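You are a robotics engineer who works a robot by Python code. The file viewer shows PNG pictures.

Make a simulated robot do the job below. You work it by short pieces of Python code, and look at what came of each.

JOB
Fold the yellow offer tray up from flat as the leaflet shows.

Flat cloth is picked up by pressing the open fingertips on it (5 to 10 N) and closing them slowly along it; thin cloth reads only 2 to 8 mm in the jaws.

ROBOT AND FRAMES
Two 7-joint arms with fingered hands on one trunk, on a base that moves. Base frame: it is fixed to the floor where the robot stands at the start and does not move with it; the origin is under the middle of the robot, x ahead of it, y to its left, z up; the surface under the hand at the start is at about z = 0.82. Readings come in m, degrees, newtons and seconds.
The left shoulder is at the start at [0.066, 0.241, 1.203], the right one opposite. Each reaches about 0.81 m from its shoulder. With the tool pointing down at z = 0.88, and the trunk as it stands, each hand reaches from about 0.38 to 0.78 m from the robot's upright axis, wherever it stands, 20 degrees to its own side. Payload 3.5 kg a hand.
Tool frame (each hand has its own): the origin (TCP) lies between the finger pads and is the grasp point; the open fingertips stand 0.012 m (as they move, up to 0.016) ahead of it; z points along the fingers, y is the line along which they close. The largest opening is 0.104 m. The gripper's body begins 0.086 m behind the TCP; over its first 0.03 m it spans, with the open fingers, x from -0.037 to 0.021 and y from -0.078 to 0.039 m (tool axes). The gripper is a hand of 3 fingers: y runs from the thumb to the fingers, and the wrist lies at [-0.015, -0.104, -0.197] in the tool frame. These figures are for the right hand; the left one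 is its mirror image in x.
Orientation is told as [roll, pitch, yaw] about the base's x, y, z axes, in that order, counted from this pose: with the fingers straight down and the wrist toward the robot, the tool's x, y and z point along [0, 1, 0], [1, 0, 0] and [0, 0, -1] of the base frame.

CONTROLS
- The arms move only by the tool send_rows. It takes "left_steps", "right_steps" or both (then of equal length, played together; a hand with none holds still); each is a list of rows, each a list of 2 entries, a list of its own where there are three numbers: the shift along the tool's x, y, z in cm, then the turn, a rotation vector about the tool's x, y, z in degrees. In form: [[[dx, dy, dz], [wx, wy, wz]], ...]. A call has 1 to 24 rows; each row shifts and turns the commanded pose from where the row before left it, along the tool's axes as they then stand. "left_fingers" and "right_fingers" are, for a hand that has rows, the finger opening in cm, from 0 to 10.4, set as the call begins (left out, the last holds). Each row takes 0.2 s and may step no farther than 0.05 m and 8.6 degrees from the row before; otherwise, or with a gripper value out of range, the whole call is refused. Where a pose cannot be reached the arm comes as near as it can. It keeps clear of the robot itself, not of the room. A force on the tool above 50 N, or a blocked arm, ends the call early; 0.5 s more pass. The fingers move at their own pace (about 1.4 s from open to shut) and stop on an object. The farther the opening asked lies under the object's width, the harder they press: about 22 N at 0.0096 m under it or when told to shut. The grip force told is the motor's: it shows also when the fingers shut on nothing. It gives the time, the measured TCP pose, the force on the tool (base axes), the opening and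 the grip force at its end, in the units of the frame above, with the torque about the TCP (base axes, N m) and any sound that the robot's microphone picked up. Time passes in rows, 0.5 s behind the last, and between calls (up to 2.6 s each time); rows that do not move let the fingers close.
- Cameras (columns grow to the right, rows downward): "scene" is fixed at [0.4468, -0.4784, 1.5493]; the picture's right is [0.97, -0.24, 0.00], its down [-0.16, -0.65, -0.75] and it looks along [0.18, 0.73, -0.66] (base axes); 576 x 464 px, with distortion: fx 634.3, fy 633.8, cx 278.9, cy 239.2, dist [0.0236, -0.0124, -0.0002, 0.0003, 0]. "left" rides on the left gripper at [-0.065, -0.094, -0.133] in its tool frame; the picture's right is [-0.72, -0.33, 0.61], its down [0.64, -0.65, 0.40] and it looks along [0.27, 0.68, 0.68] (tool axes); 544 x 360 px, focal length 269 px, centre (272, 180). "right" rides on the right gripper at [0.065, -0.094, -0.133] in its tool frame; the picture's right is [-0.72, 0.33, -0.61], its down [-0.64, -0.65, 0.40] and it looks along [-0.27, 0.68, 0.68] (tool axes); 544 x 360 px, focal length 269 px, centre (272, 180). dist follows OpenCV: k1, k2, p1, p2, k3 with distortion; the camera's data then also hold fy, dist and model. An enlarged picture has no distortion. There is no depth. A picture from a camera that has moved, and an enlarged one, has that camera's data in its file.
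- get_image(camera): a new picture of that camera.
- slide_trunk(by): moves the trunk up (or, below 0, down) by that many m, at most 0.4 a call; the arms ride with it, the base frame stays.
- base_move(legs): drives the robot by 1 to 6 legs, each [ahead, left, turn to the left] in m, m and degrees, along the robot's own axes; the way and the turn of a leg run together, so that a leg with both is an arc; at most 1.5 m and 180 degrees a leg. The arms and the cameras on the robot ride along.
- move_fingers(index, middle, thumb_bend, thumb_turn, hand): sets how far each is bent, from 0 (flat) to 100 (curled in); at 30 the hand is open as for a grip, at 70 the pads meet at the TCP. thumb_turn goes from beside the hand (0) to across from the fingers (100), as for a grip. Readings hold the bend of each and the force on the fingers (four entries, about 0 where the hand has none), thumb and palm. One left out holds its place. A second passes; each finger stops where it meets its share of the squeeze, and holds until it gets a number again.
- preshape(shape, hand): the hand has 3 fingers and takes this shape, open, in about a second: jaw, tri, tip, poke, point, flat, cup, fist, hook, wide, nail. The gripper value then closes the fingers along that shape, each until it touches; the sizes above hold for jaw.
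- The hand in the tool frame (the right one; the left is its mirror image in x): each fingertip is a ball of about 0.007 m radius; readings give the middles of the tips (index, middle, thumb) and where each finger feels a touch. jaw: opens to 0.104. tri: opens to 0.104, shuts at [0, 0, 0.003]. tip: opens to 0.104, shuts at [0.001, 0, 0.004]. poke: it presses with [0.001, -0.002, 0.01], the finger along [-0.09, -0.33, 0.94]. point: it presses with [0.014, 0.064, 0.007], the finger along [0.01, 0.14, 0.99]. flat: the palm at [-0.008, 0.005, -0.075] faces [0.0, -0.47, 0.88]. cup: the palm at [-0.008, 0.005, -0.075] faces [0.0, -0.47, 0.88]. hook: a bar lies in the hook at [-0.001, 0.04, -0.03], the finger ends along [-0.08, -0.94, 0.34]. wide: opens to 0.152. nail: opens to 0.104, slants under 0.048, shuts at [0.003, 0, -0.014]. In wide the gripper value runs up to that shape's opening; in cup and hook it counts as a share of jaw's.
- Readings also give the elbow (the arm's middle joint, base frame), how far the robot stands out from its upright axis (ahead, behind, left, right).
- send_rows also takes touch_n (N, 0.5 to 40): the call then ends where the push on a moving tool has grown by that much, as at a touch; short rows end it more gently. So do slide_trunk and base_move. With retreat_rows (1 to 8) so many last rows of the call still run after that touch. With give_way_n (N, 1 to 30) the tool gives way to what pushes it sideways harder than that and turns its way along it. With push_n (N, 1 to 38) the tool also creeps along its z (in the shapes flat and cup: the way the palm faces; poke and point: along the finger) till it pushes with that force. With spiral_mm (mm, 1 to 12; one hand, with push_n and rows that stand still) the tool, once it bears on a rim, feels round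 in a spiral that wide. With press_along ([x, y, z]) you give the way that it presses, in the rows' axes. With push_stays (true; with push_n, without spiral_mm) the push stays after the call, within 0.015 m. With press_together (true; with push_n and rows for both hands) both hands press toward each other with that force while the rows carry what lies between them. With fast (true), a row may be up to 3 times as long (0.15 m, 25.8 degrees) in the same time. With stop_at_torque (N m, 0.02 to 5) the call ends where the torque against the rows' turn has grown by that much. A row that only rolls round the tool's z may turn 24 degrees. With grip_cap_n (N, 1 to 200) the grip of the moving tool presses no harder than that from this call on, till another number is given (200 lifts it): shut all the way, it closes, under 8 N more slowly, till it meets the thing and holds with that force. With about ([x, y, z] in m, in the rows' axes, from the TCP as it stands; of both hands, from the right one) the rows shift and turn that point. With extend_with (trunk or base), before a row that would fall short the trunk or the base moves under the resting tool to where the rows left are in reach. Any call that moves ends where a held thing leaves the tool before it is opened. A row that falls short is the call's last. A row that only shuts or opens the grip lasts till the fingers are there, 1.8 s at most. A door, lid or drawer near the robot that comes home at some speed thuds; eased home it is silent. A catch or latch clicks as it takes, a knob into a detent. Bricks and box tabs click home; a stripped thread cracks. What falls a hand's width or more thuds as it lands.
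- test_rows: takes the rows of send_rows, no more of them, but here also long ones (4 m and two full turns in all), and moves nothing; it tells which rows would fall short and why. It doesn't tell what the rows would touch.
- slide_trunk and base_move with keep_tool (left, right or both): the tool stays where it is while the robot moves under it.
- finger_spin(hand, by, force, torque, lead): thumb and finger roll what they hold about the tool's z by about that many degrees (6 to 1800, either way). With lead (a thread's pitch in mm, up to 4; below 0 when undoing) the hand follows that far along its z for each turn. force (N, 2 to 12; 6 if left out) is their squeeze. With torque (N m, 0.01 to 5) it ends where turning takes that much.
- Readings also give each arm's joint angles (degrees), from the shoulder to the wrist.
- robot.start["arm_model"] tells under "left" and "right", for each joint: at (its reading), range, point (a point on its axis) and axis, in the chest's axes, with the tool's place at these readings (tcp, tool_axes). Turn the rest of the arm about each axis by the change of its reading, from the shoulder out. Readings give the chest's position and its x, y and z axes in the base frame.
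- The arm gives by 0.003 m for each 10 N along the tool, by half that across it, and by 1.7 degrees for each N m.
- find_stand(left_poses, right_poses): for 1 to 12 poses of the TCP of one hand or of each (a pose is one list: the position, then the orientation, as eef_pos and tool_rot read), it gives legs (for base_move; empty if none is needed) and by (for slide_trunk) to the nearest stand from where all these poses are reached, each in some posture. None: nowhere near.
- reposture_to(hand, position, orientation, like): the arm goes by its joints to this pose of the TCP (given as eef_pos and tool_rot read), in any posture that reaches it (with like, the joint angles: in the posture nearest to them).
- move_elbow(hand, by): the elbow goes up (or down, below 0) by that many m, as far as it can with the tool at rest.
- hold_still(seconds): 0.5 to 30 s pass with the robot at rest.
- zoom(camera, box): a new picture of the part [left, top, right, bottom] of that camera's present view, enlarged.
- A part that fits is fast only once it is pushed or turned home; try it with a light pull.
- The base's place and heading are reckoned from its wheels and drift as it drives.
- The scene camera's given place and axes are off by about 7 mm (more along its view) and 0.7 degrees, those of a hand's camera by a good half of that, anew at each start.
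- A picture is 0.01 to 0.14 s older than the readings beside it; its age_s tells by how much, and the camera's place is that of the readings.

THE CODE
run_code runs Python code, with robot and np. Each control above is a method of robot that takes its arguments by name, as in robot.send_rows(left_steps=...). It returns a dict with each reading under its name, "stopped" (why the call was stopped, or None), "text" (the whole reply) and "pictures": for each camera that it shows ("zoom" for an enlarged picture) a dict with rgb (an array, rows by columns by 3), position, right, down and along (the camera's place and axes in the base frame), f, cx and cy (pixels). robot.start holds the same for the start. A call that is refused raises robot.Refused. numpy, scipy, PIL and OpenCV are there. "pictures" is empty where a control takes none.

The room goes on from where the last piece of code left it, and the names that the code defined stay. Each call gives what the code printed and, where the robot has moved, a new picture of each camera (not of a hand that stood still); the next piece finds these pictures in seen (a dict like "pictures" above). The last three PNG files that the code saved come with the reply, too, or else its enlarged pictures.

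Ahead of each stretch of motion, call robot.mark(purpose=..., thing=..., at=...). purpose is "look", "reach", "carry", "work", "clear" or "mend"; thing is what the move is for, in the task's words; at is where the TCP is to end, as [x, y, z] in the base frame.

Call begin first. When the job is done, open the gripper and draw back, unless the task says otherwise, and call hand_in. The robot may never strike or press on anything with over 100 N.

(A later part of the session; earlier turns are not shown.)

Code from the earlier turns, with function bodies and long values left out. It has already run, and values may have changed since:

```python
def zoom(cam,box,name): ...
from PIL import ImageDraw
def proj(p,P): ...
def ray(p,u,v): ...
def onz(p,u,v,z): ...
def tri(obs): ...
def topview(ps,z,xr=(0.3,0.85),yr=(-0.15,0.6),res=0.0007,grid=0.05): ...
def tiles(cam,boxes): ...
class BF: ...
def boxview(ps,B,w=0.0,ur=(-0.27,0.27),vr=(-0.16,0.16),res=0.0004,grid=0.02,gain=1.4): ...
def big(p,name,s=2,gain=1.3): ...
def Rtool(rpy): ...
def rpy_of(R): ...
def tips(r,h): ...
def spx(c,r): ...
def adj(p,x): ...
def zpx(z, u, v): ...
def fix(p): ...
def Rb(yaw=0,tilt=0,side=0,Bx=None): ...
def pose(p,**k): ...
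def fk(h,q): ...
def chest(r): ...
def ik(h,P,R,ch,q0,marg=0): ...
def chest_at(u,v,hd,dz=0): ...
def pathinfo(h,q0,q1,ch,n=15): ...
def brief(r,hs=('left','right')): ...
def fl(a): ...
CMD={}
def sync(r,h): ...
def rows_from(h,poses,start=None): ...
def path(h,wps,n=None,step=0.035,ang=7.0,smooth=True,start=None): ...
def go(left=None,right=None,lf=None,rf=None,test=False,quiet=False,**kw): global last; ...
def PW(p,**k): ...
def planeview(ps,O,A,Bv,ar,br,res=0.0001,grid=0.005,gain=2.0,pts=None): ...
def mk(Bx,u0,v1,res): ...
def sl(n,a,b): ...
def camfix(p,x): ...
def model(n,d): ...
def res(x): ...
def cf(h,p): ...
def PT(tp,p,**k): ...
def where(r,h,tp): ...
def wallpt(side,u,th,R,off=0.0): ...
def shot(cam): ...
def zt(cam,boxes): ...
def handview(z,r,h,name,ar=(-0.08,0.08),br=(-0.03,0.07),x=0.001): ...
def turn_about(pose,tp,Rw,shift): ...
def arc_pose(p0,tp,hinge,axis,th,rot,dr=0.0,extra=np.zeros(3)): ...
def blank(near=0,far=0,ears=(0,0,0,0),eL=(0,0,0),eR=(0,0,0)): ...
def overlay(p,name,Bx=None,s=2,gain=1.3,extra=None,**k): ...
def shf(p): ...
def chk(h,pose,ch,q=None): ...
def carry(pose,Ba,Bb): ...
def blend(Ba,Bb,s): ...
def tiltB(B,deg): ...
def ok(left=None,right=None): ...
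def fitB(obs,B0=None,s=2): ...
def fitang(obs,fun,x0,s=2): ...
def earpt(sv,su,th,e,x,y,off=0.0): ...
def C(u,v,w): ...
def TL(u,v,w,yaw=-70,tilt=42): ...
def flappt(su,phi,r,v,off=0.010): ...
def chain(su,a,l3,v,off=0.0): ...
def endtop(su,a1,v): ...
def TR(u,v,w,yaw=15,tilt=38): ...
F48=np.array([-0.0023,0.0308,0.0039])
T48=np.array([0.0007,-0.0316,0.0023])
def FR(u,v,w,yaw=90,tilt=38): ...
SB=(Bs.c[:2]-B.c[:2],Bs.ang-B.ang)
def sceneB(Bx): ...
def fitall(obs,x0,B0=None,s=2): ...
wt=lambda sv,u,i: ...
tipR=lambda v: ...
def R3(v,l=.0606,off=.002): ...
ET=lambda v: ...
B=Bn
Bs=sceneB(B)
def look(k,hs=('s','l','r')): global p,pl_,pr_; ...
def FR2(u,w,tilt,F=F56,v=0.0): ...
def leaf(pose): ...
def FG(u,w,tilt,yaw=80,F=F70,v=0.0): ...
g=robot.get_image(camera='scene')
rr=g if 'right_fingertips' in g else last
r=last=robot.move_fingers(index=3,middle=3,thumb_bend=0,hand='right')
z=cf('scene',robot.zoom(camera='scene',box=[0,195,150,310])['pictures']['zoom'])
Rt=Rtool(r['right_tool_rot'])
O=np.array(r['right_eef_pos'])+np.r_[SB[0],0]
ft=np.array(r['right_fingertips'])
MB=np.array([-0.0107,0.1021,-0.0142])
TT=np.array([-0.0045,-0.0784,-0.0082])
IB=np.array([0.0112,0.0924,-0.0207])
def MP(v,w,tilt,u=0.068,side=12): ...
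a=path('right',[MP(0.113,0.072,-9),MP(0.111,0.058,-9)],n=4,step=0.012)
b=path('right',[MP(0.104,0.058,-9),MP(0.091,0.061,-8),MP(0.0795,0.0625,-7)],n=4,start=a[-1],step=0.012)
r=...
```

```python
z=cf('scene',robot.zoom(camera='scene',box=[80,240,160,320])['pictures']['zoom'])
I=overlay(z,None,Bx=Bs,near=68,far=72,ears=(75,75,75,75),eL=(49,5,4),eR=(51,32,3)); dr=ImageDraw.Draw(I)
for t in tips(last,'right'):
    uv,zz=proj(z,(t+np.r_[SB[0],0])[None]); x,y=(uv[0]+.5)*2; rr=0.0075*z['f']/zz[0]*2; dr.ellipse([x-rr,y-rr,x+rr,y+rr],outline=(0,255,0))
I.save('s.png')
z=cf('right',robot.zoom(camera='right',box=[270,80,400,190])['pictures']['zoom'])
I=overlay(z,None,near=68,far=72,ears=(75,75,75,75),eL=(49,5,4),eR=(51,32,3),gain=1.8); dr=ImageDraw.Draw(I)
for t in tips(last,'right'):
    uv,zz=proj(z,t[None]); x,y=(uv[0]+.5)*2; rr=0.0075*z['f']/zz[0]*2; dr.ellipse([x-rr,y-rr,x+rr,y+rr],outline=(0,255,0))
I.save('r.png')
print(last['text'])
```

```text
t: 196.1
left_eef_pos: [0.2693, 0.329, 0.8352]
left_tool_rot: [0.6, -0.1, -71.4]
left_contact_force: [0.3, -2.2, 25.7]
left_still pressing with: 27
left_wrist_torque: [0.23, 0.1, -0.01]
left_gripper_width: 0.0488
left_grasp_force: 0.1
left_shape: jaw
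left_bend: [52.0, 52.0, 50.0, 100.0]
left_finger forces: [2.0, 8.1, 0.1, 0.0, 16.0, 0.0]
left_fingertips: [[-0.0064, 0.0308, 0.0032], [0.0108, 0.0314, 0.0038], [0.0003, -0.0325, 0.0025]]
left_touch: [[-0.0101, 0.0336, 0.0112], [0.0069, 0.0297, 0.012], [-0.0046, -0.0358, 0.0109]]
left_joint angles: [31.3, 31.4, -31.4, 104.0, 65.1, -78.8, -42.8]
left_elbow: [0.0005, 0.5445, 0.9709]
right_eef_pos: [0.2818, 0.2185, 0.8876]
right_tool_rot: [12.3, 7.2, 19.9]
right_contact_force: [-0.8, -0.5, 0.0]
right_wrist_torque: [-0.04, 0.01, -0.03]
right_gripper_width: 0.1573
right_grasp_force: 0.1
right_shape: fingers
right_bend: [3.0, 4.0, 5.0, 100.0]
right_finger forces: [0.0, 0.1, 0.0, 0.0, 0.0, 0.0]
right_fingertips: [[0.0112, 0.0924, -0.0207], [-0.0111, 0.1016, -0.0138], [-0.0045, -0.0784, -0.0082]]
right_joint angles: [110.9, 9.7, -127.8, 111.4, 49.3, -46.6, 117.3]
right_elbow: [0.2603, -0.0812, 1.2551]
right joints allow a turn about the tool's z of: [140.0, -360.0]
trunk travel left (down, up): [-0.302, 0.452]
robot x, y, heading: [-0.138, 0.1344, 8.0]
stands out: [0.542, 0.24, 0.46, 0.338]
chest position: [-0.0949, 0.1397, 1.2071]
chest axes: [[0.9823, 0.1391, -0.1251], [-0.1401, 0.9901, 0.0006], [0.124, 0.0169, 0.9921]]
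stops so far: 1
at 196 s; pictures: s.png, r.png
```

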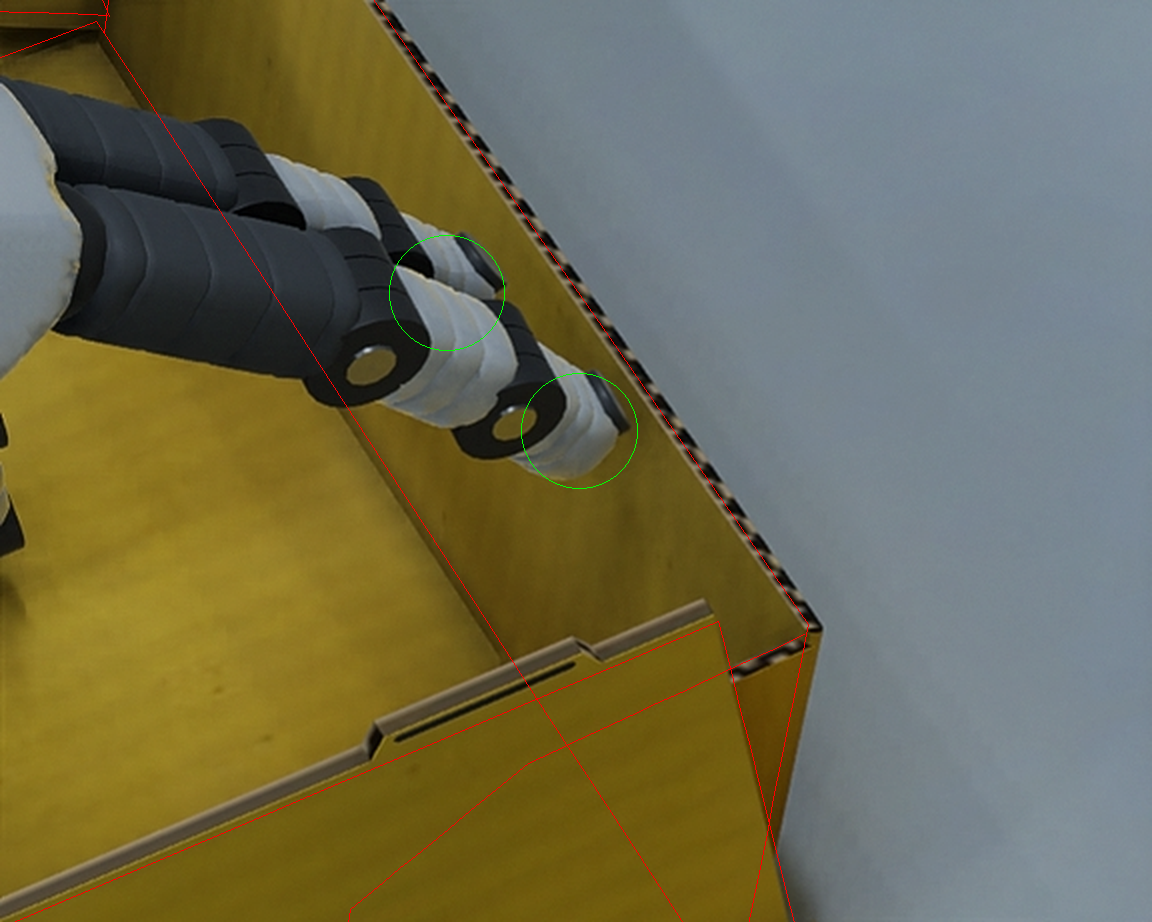

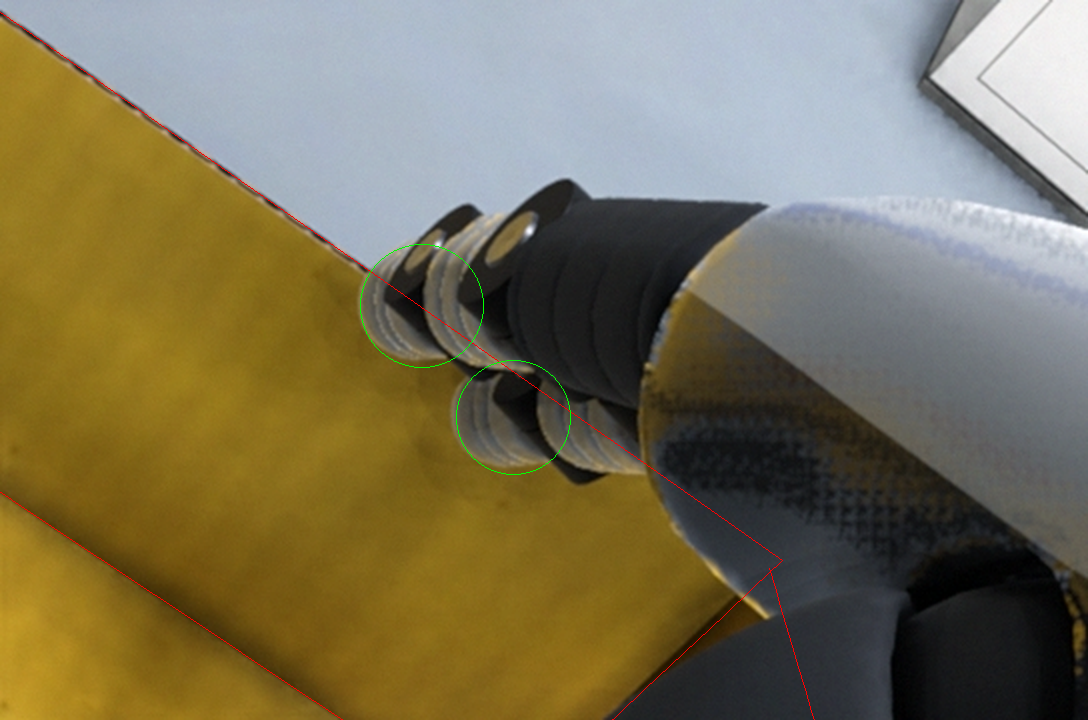

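```python
def TP(v,w,tilt,u=0.0615,side=12): return PT(TT,(u,v,w),yaw=0,tilt=tilt,side=side)
pr=path('right',[TP(-0.101,0.074,0),TP(-0.1015,0.068,2),TP(-0.1015,0.058,2)],n=4,step=0.008)
robot.mark(purpose='mend',thing='hold both long walls upright',at=[float(x) for x in TP(-0.076,0.070,0)[0]])
r=go(right=pr,touch_n=3)
print(r['right_fingertips'])
look(dict(near=68,far=72,ears=(75,75,75,75),eL=(49,5,4),eR=(51,32,3)),'s')
```

```text
t 197.9 stopped: stopped in row 4 (right hand): the force on the tool changed by as much as was asked; the commanded pose now lies on the row's line, as far along as the tool got
left tcp [-52.7   3.5  12.4] rot [0.6, -0.4, -71.3] F(box) [ 0.5  0.3 25.2] w 0.0492 g 0.1 jaw ff [10.4, 0.9, 0.0, 0.1, 14.4, 0.0]
   tips [[-21.3, -3.1, 8.3], [-21.0, 13.6, 8.9], [-85.2, 4.6, 9.7]] q [31.0, 31.0, -31.0, 104.0, 65.0, -79.0, -43.0] elb [-0.35 -0.18  0.15]
right tcp [ 56.1 -22.2  55.5] rot [11.8, -1.7, 20.1] F(box) [ 0.5 -0.1  1.4] w 0.1555 g 0.9 fingers ff [0.1, 0.0, 0.1, 0.0, 1.4, 0.0]
   tips [[49.3, 69.5, 80.8], [70.8, 79.2, 70.5], [68.3, -98.7, 58.8]] q [102.0, 14.0, -123.0, 116.0, 32.0, -59.0, 121.0] elb [ 0.35 -0.15  0.39]
   | left_touch: [[-0.01, 0.0328, 0.0113], [0.0071, 0.0307, 0.0118], [-0.0033, -0.0368, 0.0103]]
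   | right_touch: [-, -, [-0.0106, -0.0669, -0.0076]]
   | right joints allow a turn about the tool's z of: [100.0, -360.0]
   | stops so far: 1
   | stopped in row 4 (right hand): the force on the tool changed by as much as was asked; the commanded pose now lies on the row's line, as far along as the tool got
[[0.0112, 0.0924, -0.0207], [-0.012, 0.1018, -0.0147], [-0.0108, -0.0763, -0.0079]]
at 198 s; pictures: scene, right, s.png
```

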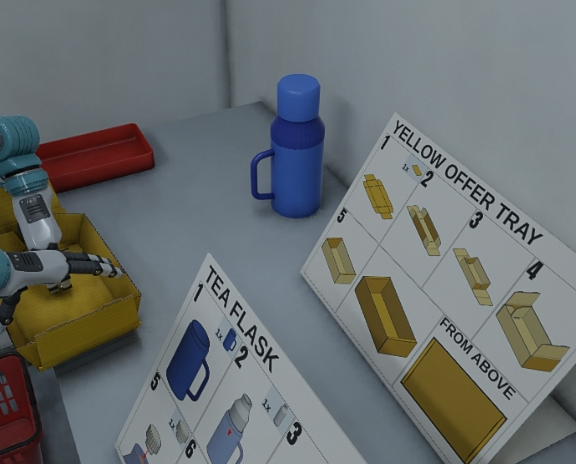

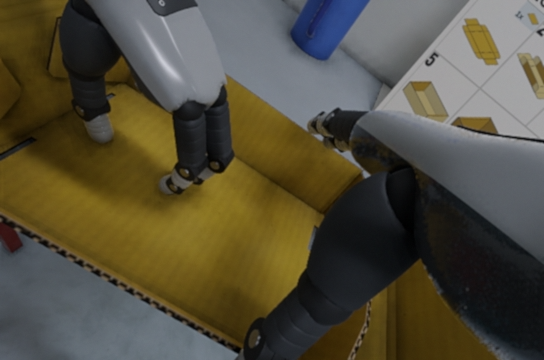

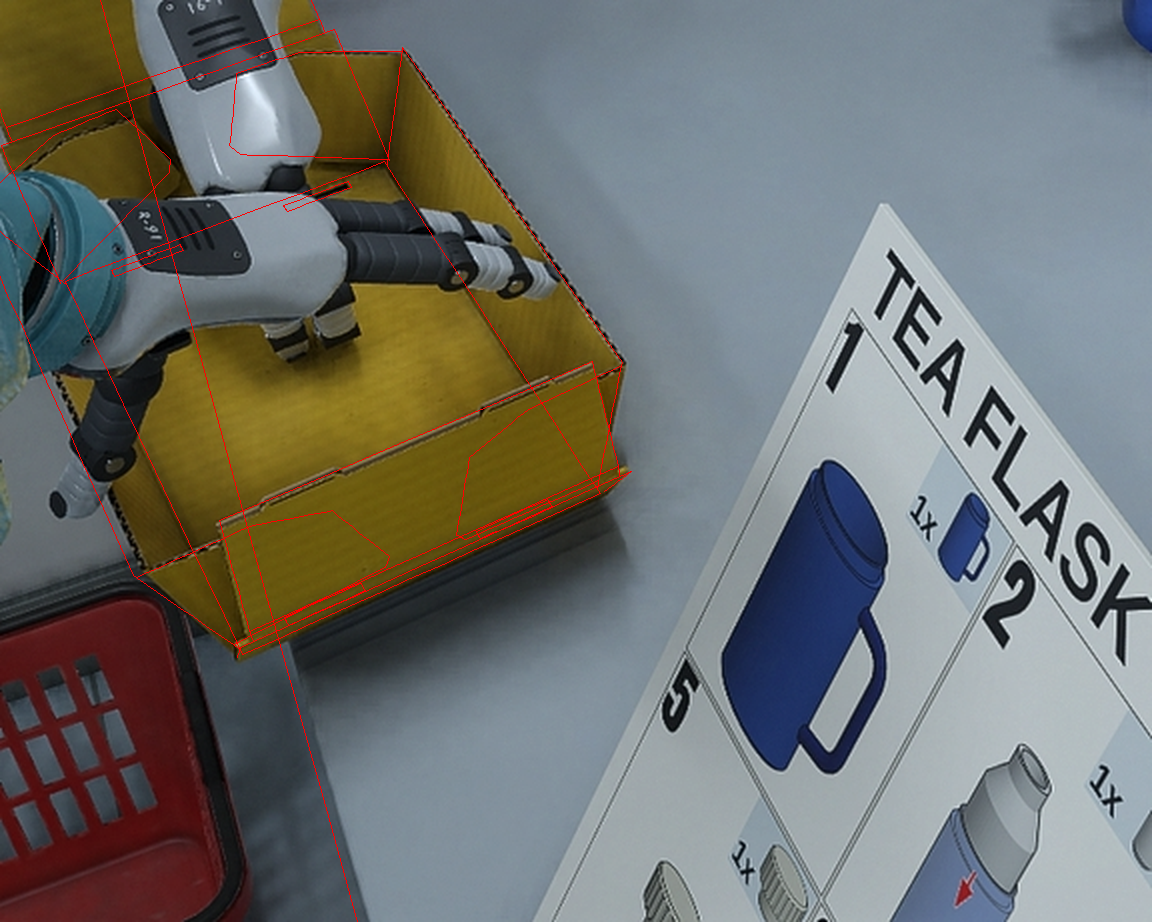

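```python
P0,R0_=CMD['right']; print(np.round(B.B(P0+R0_@TT)*1000,1))
t0=B.B(P0+R0_@TT)
pr=[TP(t0[1]+dv,t0[2]+dw,2) for dv,dw in [(0.004,0.0015),(0.009,0.003),(0.014,0.004),(0.018,0.0045),(0.020,0.0045)]]
r=go(right=pr)
print(r['right_fingertips'])
look(dict(near=90,far=72,ears=(87,87,75,75),eL=(49,5,4),eR=(49,32,3)))
```

```text
[  62.2 -100.8   60.3]
t 199.4 stopped: None
left tcp [-52.6   3.5  13.1] rot [0.6, -0.4, -71.4] F(box) [ 0.6  0.2 26.9] w 0.0465 g 0.2 jaw ff [11.4, 1.3, 0.1, 0.0, 14.4, 0.0]
   tips [[-21.8, -3.2, 8.7], [-20.9, 13.5, 9.6], [-85.1, 4.6, 10.4]] q [31.0, 32.0, -31.0, 104.0, 66.0, -79.0, -43.0] elb [-0.34 -0.18  0.15]
right tcp [55. -3. 62.] rot [12.2, -2.1, 20.0] F(box) [ 0.  -1.4  2. ] w 0.1559 g 0.6 fingers ff [0.0, 0.0, 0.0, 0.0, 2.1, 0.0]
   tips [[48.6, 88.5, 88.0], [70.0, 98.3, 77.6], [65.4, -79.1, 65.0]] q [102.0, 14.0, -122.0, 112.0, 34.0, -56.0, 118.0] elb [ 0.34 -0.15  0.39]
   | left_touch: [[-0.0093, 0.0326, 0.0118], [0.0078, 0.0296, 0.0122], [-0.0035, -0.0364, 0.0116]]
   | right_touch: [-, -, [-0.0094, -0.0685, -0.0057]]
   | right joints allow a turn about the tool's z of: [110.0, -360.0]
   | stops so far: 1
[[0.0112, 0.0924, -0.0207], [-0.012, 0.1018, -0.0147], [-0.0091, -0.0759, -0.0079]]
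at 199 s; pictures: scene, right, s.png, l.png, r.png
```

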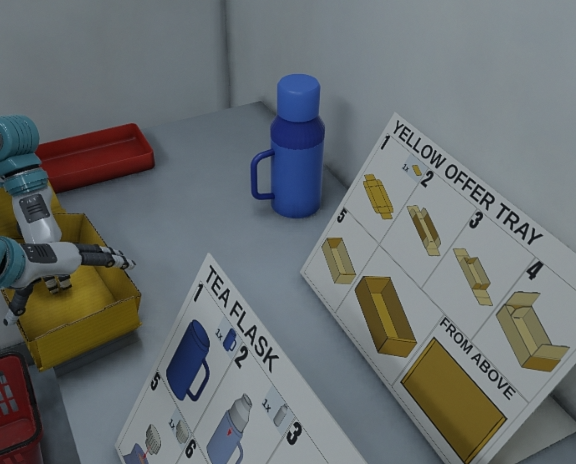

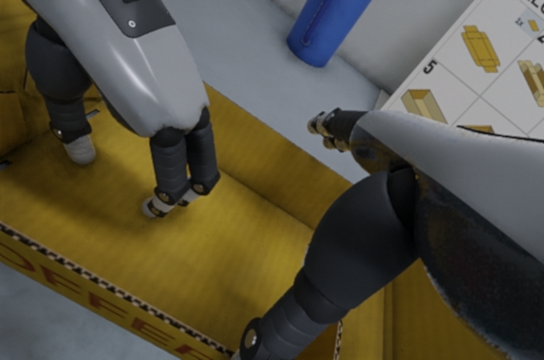

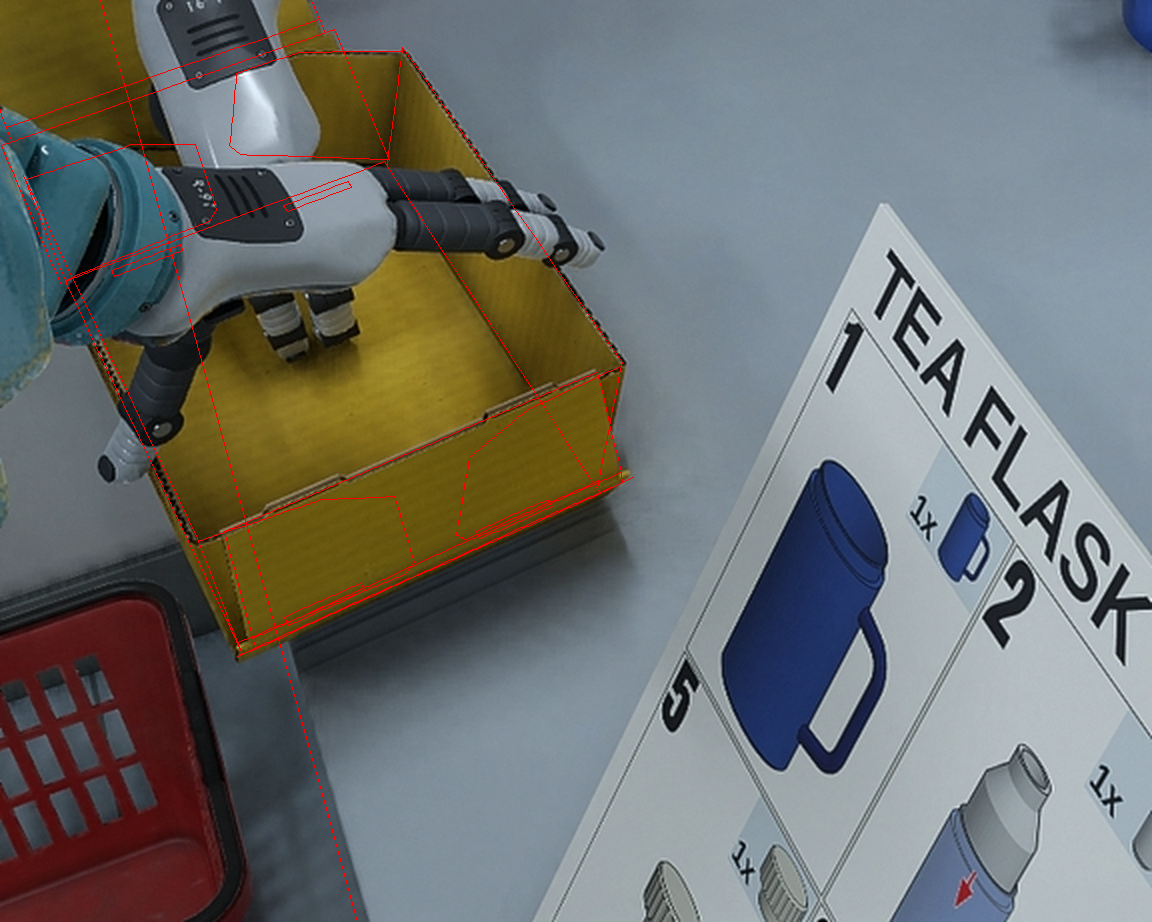

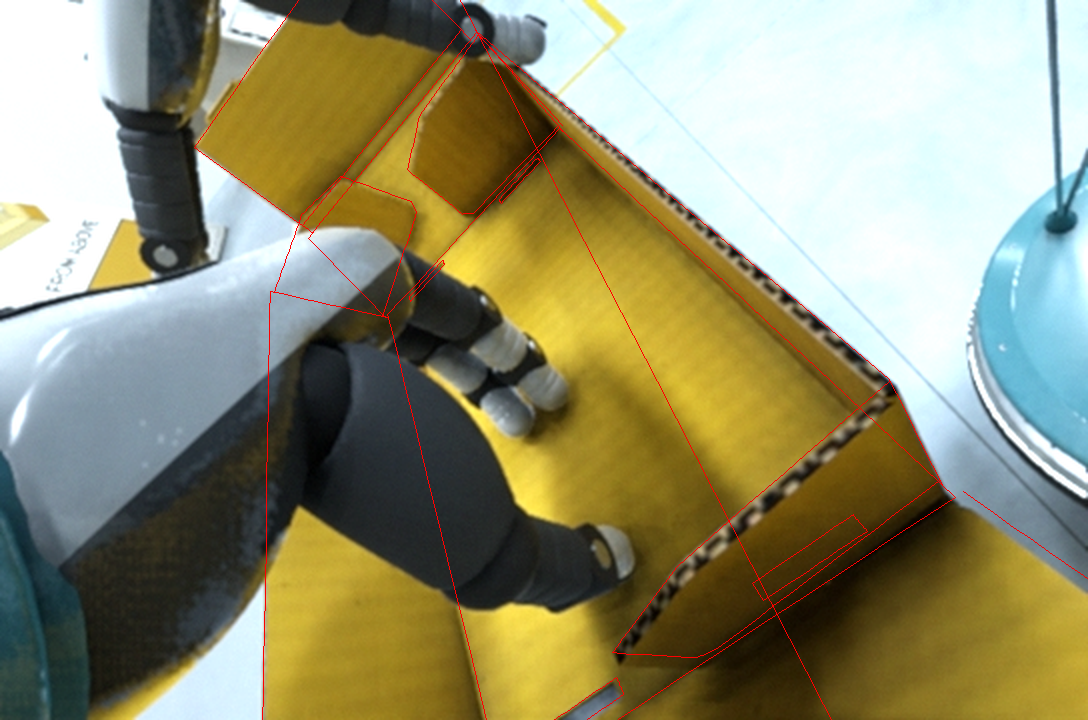

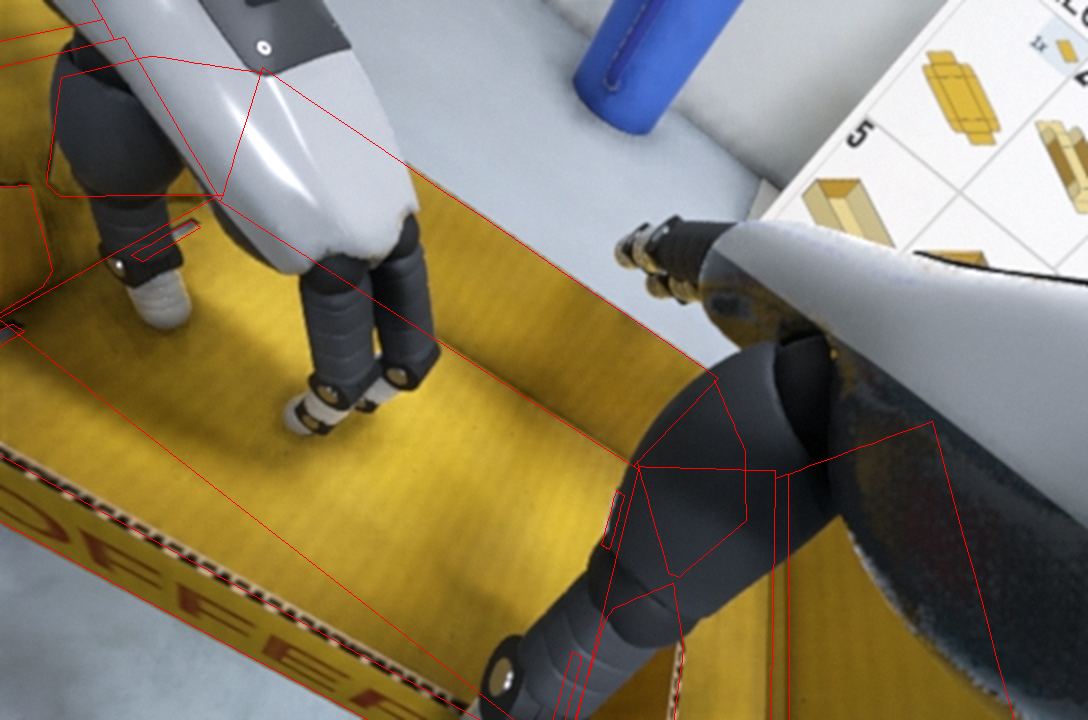

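```python
TC=np.array([-0.0094,-0.0685,-0.0057])
P0,R0_=CMD['right']; c0=B.B(P0+R0_@TC); print(np.round(c0*1000,1))
tg=PT(TC,c0+np.array([0,0.0005,-0.0015]),yaw=0,tilt=-3.2,side=12)
print([np.round(B.B(tg[0]+tg[1]@t)*1000,1).tolist() for t in (MB,IB,TT)])
r=go(right=path('right',[tg],n=3))
print(r['right_fingertips'])
if r['right_finger forces'][4]>0.8:
    r=last=robot.move_fingers(index=14,middle=14,hand='right'); brief(r,('right',)); print(r['right_fingertips'],r['right_bend'])
look(dict(near=90,far=88,ears=(87,87,87,87),eL=(49,5,4),eR=(49,32,3)))
```

```text
[ 65.8 -70.8  61.7]
[[68.8, 100.5, 58.7], [48.7, 91.4, 70.1], [61.5, -80.0, 64.2]]
t 200.5 stopped: None
left tcp [-52.8   3.2  12.6] rot [0.5, -0.2, -71.4] F(box) [ 0.5  1.4 26.6] w 0.0483 g 0.1 jaw ff [10.2, 2.4, 0.0, 0.0, 13.7, 0.1]
   tips [[-22.0, -3.4, 9.2], [-21.1, 13.2, 9.0], [-85.3, 4.4, 10.0]] q [31.0, 31.0, -31.0, 104.0, 65.0, -79.0, -43.0] elb [-0.35 -0.18  0.15]
right tcp [54.5 -2.4 53.3] rot [12.4, 3.2, 19.9] F(box) [ 0.8 -0.6  0.9] w 0.1562 g 0.9 fingers ff [0.0, 0.0, 0.1, 0.1, 1.5, 0.0]
   tips [[48.3, 91.2, 70.7], [69.7, 99.9, 59.4], [64.8, -77.9, 63.3]] q [103.0, 13.0, -122.0, 109.0, 42.0, -52.0, 114.0] elb [ 0.34 -0.15  0.39]
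   | left_touch: [[-0.0099, 0.0328, 0.0117], [0.0075, 0.03, 0.0126], [-0.0034, -0.0354, 0.0112]]
   | right_touch: [-, -, [-0.0102, -0.069, -0.0062]]
   | right joints allow a turn about the tool's z of: [130.0, -170.0]
   | stops so far: 1
[[0.0112, 0.0924, -0.0207], [-0.012, 0.1018, -0.0147], [-0.0091, -0.0759, -0.0079]]
t 201.8 stopped: None
right tcp [55.1 -0.4 57. ] rot [12.2, 1.9, 19.8] F(box) [-0.1  0.8  6.6] w 0.1446 g 4.1 fingers ff [5.0, 2.3, 0.0, 0.0, 0.6, 0.0]
   tips [[49.1, 81.9, 65.8], [66.9, 88.8, 57.5], [66.3, -76.9, 65.7]] q [103.0, 13.0, -122.0, 109.0, 41.0, -53.0, 114.0] elb [ 0.34 -0.15  0.4 ]
   | left_mean force: [0.72, 0.16, 26.22]
   | left_touch: [[-0.0101, 0.0333, 0.0125], -, [-0.0042, -0.0366, 0.0122]]
   | right_mean force: [0.0, -0.6, 5.66]
   | right_touch: [[0.0082, 0.0806, -0.0054], [-0.0101, 0.0821, -0.0089], [-0.011, -0.0703, -0.0047]]
   | stops so far: 1
[[0.0087, 0.0819, -0.0099], [-0.0103, 0.0892, -0.0058], [-0.01, -0.0767, -0.0085]] [12.0, 12.0, 2.0, 100.0]
at 202 s; pictures: scene, right, s.png, l.png, r.png
```

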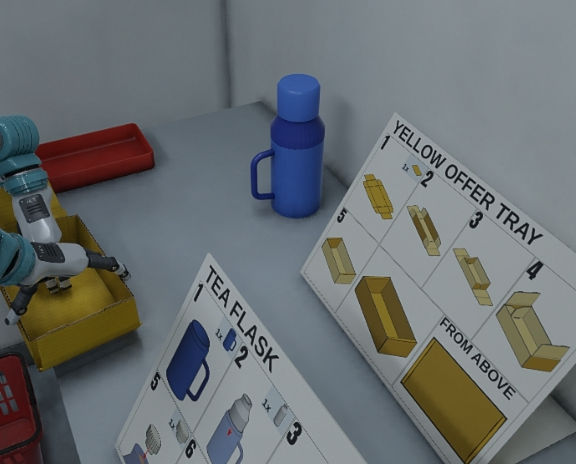

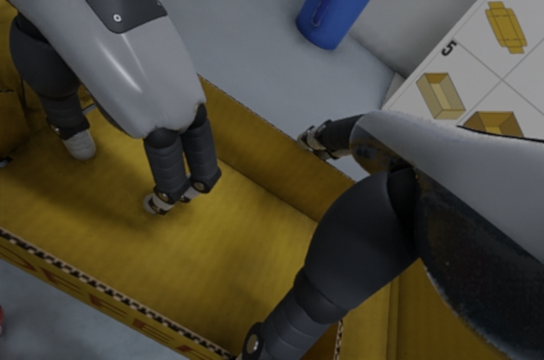

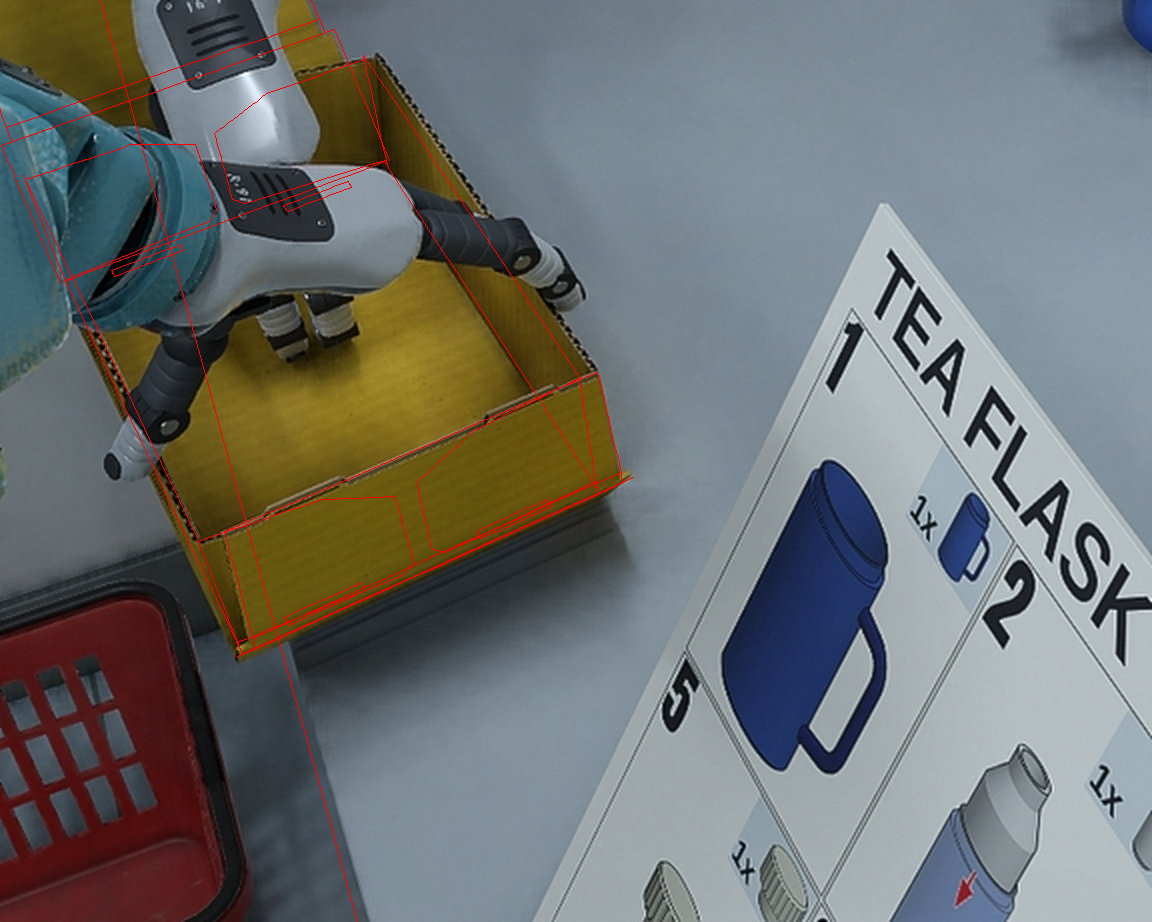

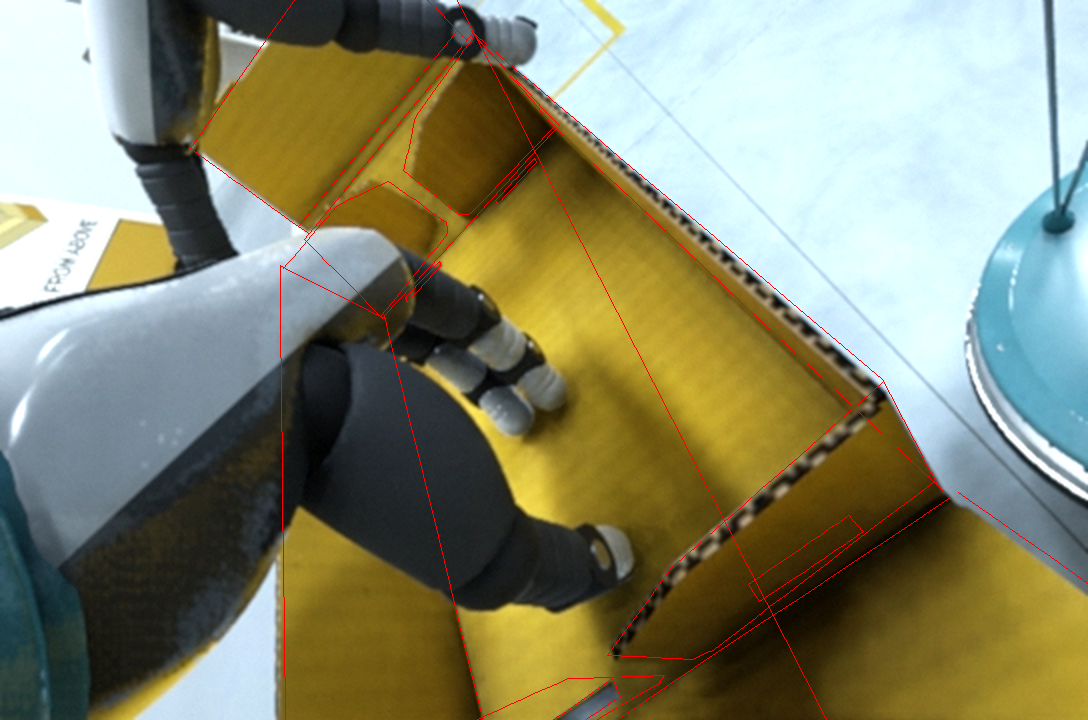

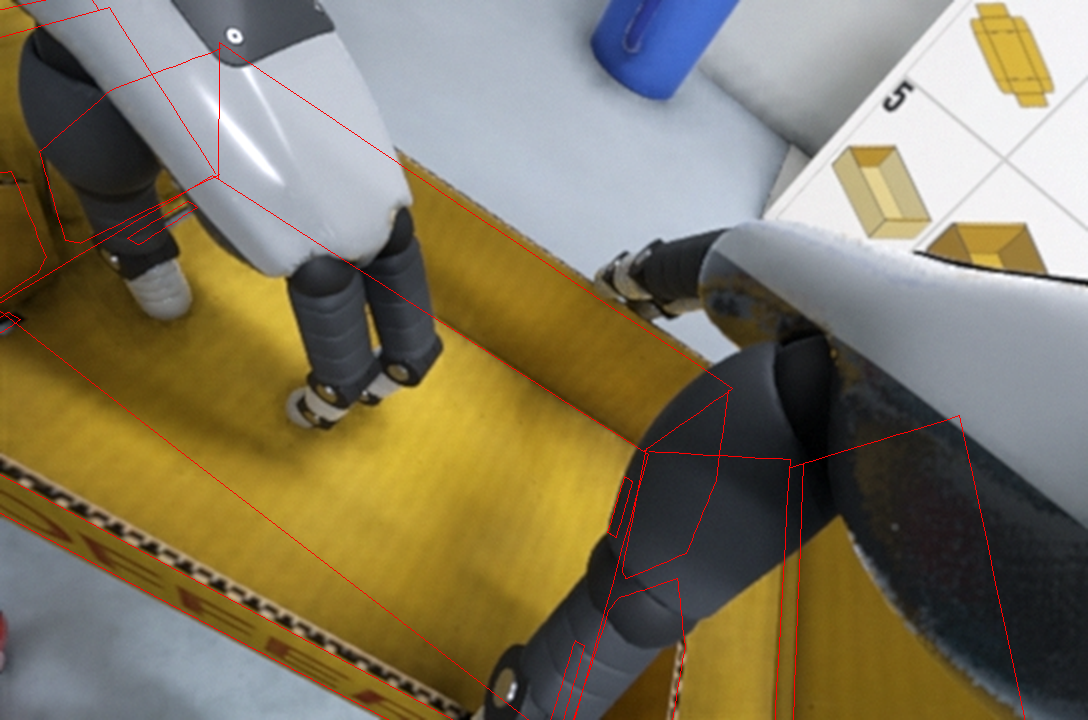

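```python
P0,R0_=CMD['right']; c0=B.B(P0+R0_@TC)
tg=PT(TC,c0+np.array([0,-0.008,-0.001]),yaw=0,tilt=-2.4,side=12)
r=go(right=path('right',[tg],n=3))
r=last=robot.move_fingers(thumb_bend=16,hand='right'); brief(r,('right',)); print(r['right_fingertips'],r['right_bend'])
look(dict(near=89,far=89,ears=(87,87,87,87),eL=(49,5,4),eR=(49,32,3)))
```

```text
t 203.1 stopped: None
left tcp [-52.8   3.2  12.6] rot [0.5, -0.4, -71.4] F(box) [-0.2  0.2 27.2] w 0.0481 g 0.1 jaw ff [11.9, 0.3, 0.0, 0.0, 14.4, 0.0]
   tips [[-22.0, -3.4, 9.3], [-21.1, 13.2, 9.1], [-85.3, 4.4, 9.9]] q [31.0, 32.0, -31.0, 104.0, 66.0, -79.0, -43.0] elb [-0.34 -0.18  0.15]
right tcp [55.  -9.3 53.2] rot [12.1, 2.2, 20.0] F(box) [0.5 1.9 2. ] w 0.1479 g 3.0 fingers ff [2.1, 2.5, 0.0, 0.0, 2.4, 0.0]
   tips [[48.7, 77.2, 64.3], [67.5, 79.7, 52.9], [78.0, -83.2, 61.5]] q [102.0, 13.0, -122.0, 111.0, 39.0, -54.0, 115.0] elb [ 0.35 -0.15  0.39]
   | left_touch: [[-0.0103, 0.0335, 0.0118], -, [-0.0044, -0.0364, 0.0115]]
   | right_touch: [[0.0082, 0.081, -0.0106], [-0.0119, 0.0808, -0.0155], [-0.0205, -0.065, -0.0105]]
   | right joints allow a turn about the tool's z of: [140.0, -360.0]
   | stops so far: 1
t 204.7 stopped: None
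right tcp [56.5 -8.3 54.8] rot [12.2, 2.1, 19.7] F(box) [1.8 3.  3.4] w 0.1424 g 3.8 fingers ff [4.0, 0.5, 0.1, 0.1, 2.3, 0.0]
   tips [[50.0, 74.8, 64.4], [68.4, 77.8, 53.7], [79.5, -79.8, 62.1]] q [103.0, 13.0, -122.0, 111.0, 40.0, -54.0, 115.0] elb [ 0.35 -0.15  0.39]
   | left_mean force: [-0.26, -0.53, 27.22]
   | left_touch: [[-0.0104, 0.0334, 0.0115], -, [-0.0035, -0.0355, 0.012]]
   | right_mean force: [5.0, 1.12, 3.51]
   | right_touch: [[0.0095, 0.0793, -0.008], [-0.0104, 0.0792, -0.0124], [-0.0207, -0.0638, -0.0088]]
   | stops so far: 1
[[0.0096, 0.0827, -0.0109], [-0.0107, 0.0862, -0.0044], [-0.022, -0.0715, -0.0095]] [12.0, 13.0, 12.0, 100.0]
at 205 s; pictures: scene, right, s.png, l.png, r.png
```

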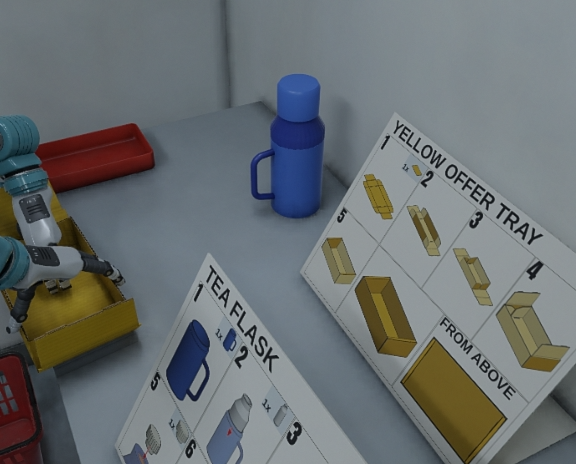

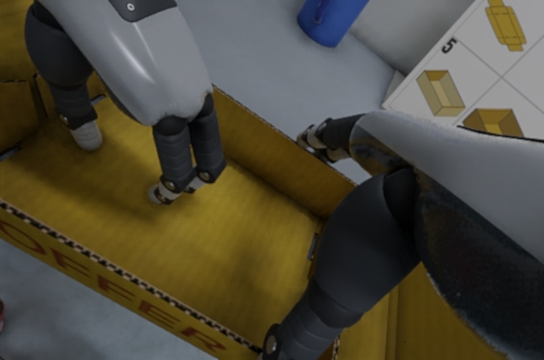

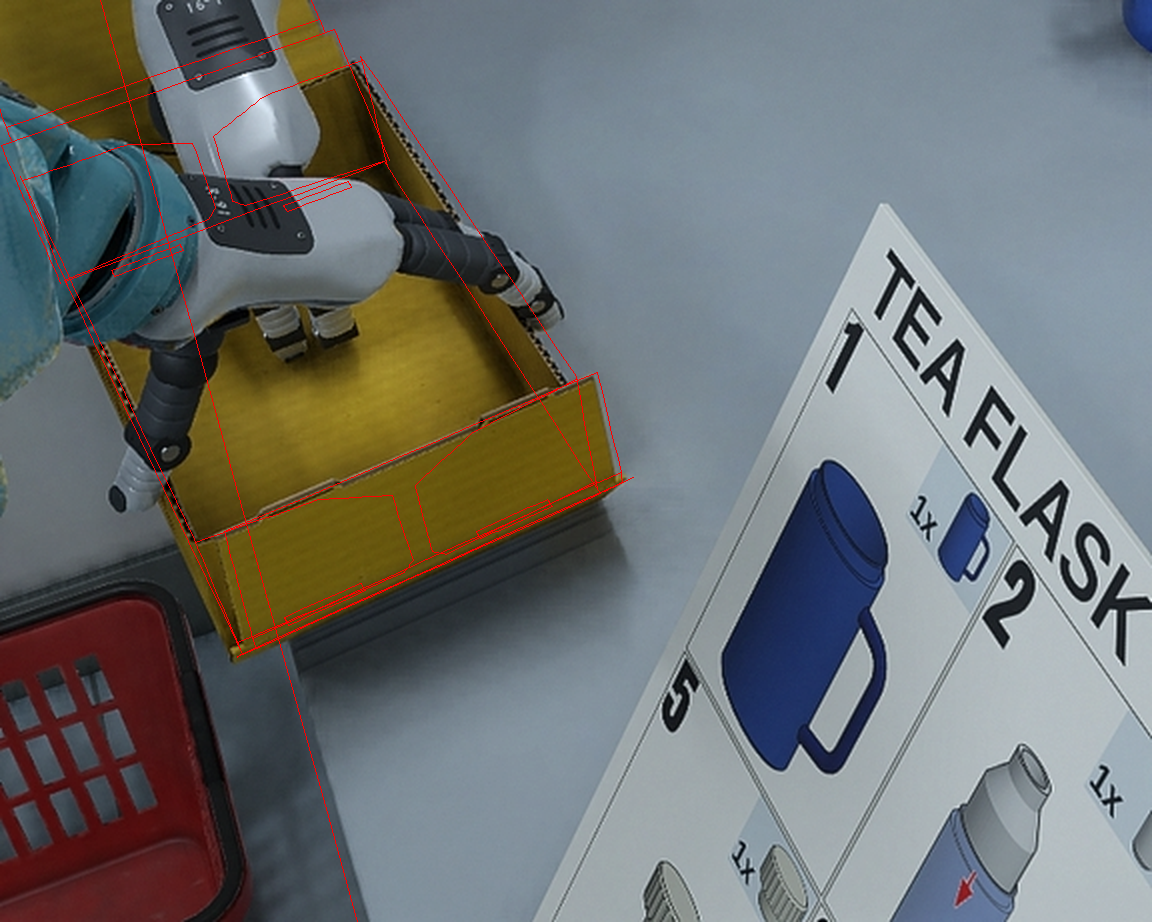

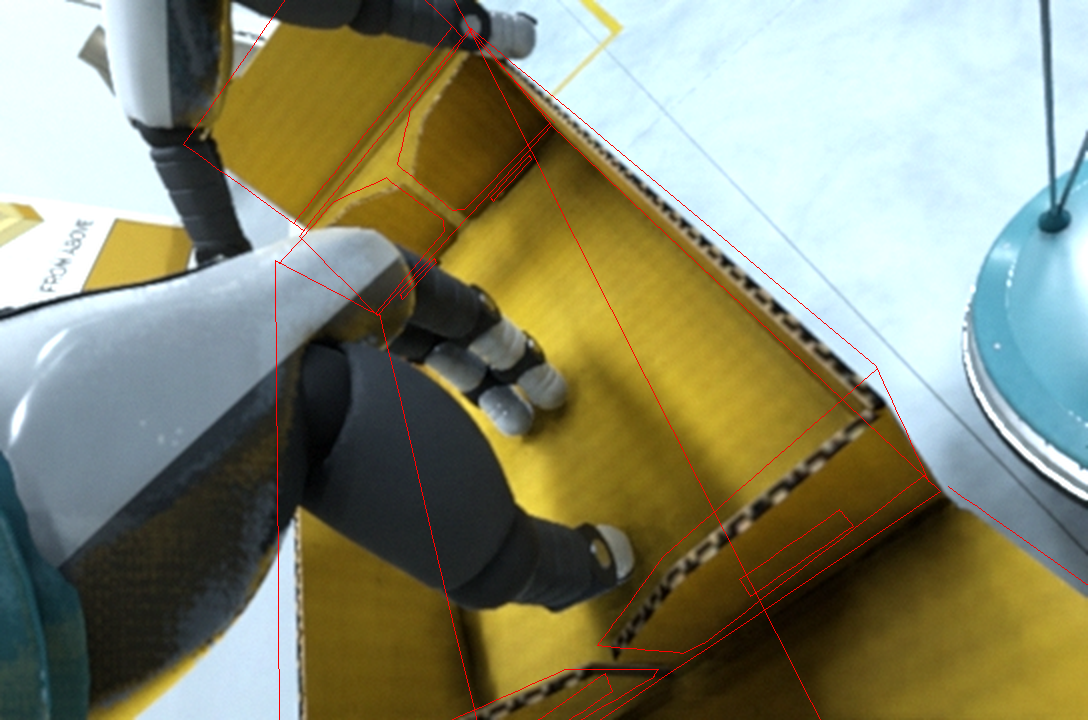

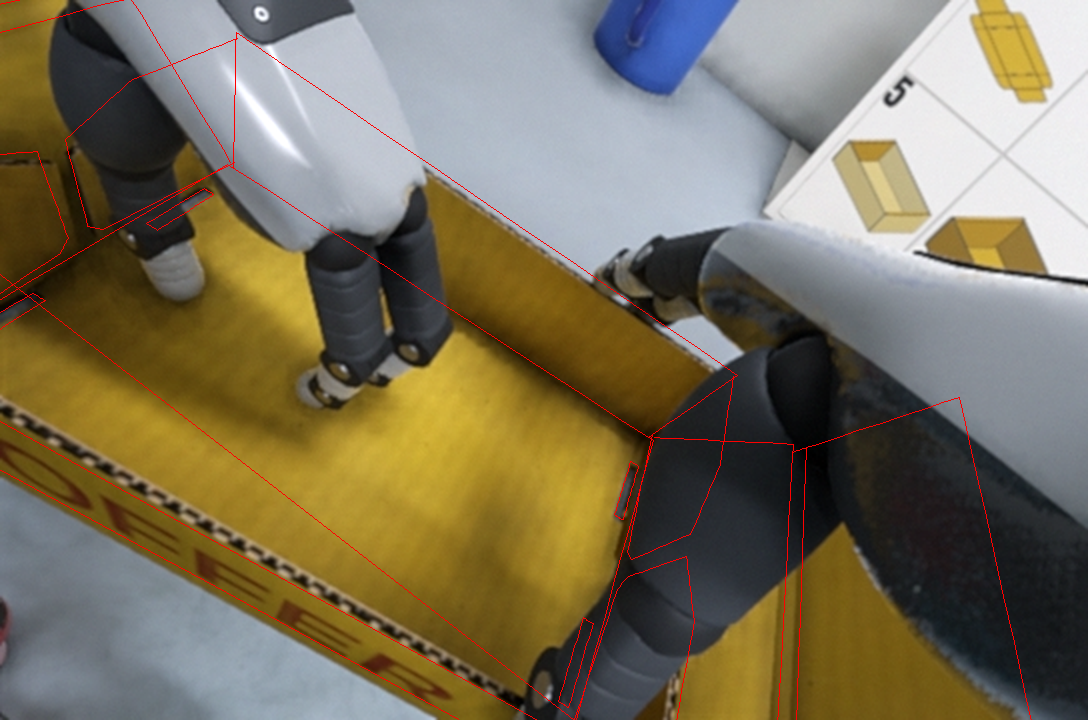

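```python
F48L=F48*np.array([-1,1,1]); T48L=T48*np.array([-1,1,1])
def FL(u,w,tilt,v=0.0,yaw=-90,F=F48L): return PT(F,(-u,v,w),yaw=yaw,tilt=tilt)
sync(last,'left')
hov=FL(0.218,0.136,36,v=-0.008,yaw=-84)
pl=path('left',[FL(0.023,0.055,0,v=0.003),FL(0.045,0.110,0,v=0.002),FL(0.105,0.146,6,v=0),FL(0.170,0.146,22,v=-0.004,yaw=-87),hov],n=12)
for P_,R_ in pl: print(np.round(B.B(P_+R_@F48L)*1000),np.round(B.B(P_+R_@T48L)*1000))
pr=path('right',[(CMD['right'][0]+np.array([0,0,-0.002]),CMD['right'][1])],n=2)
if ok(left=pl,right=pr):
    robot.mark(purpose='reach',thing='left inner wall (fingers behind it)',at=[float(x) for x in hov[0]])
    r=go(left=pl,right=pr); sync(r,'left'); print(r['right_fingertips'])
    p=cf('scene',robot.zoom(camera='scene',box=[0,150,280,440])['pictures']['zoom'])
    k=dict(near=91,far=91,ears=(88,88,88,88),eL=(47,5,4),eR=(49,32,3))
    overlay(p,'s.png',Bx=Bs,**k); look(k,'lr')
```

```text
[-22.   4.  37.] [-85.   2.  38.]
[-24.   3.  63.] [-86.  -0.  65.]
[-33.   2.  91.] [-95.  -1.  92.]
[-47.   2. 113.] [-109.   -1.  114.]
[-69.   1. 131.] [-131.   -2.  130.]
[-96.   0. 144.] [-158.   -3.  140.]
[-119.   -1.  147.] [-181.   -4.  139.]
[-141.   -2.  147.] [-202.   -7.  133.]
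[-163.   -3.  146.] [-221.   -9.  127.]
[-182.   -5.  145.] [-239.  -12.  119.]
[-201.   -6.  141.] [-255.  -14.  111.]
[-218.   -8.  136.] [-269.  -16.  101.]
t 207.6 stopped: None
left tcp [-245.5  -13.4  108.1] rot [-0.2, -36.0, -63.6] F(box) [-0.4  0.3  0.6] w 0.0471 g 0.1 jaw ff [0.0, 0.0, 0.0, 0.1, 0.0, 0.1]
   tips [[-217.9, -16.3, 123.5], [-219.0, 0.0, 124.1], [-270.3, -15.8, 87.0]] q [-1.0, 41.0, 23.0, 99.0, 114.0, -87.0, -74.0] elb [-0.43 -0.3   0.16]
right tcp [55.4 -7.9 53. ] rot [12.0, 2.2, 20.0] F(box) [1.  1.5 5.2] w 0.1489 g 4.9 fingers ff [0.1, 5.2, 0.1, 0.0, 4.7, 0.0]
   tips [[52.1, 81.0, 66.6], [67.6, 76.6, 50.5], [77.3, -81.0, 60.2]] q [102.0, 13.0, -122.0, 111.0, 39.0, -54.0, 115.0] elb [ 0.35 -0.15  0.39]
   | right_touch: [-, [-0.0111, 0.0784, -0.0147], [-0.0196, -0.0642, -0.0098]]
   | left joints allow a turn about the tool's z of: [120.0, -210.0]
   | right joints allow a turn about the tool's z of: [140.0, -360.0]
   | stops so far: 1
[[0.0069, 0.0883, -0.0159], [-0.0116, 0.0846, -0.0032], [-0.0206, -0.0733, -0.0089]]
at 208 s; pictures: scene, right, left, s.png, l.png, r.png
```

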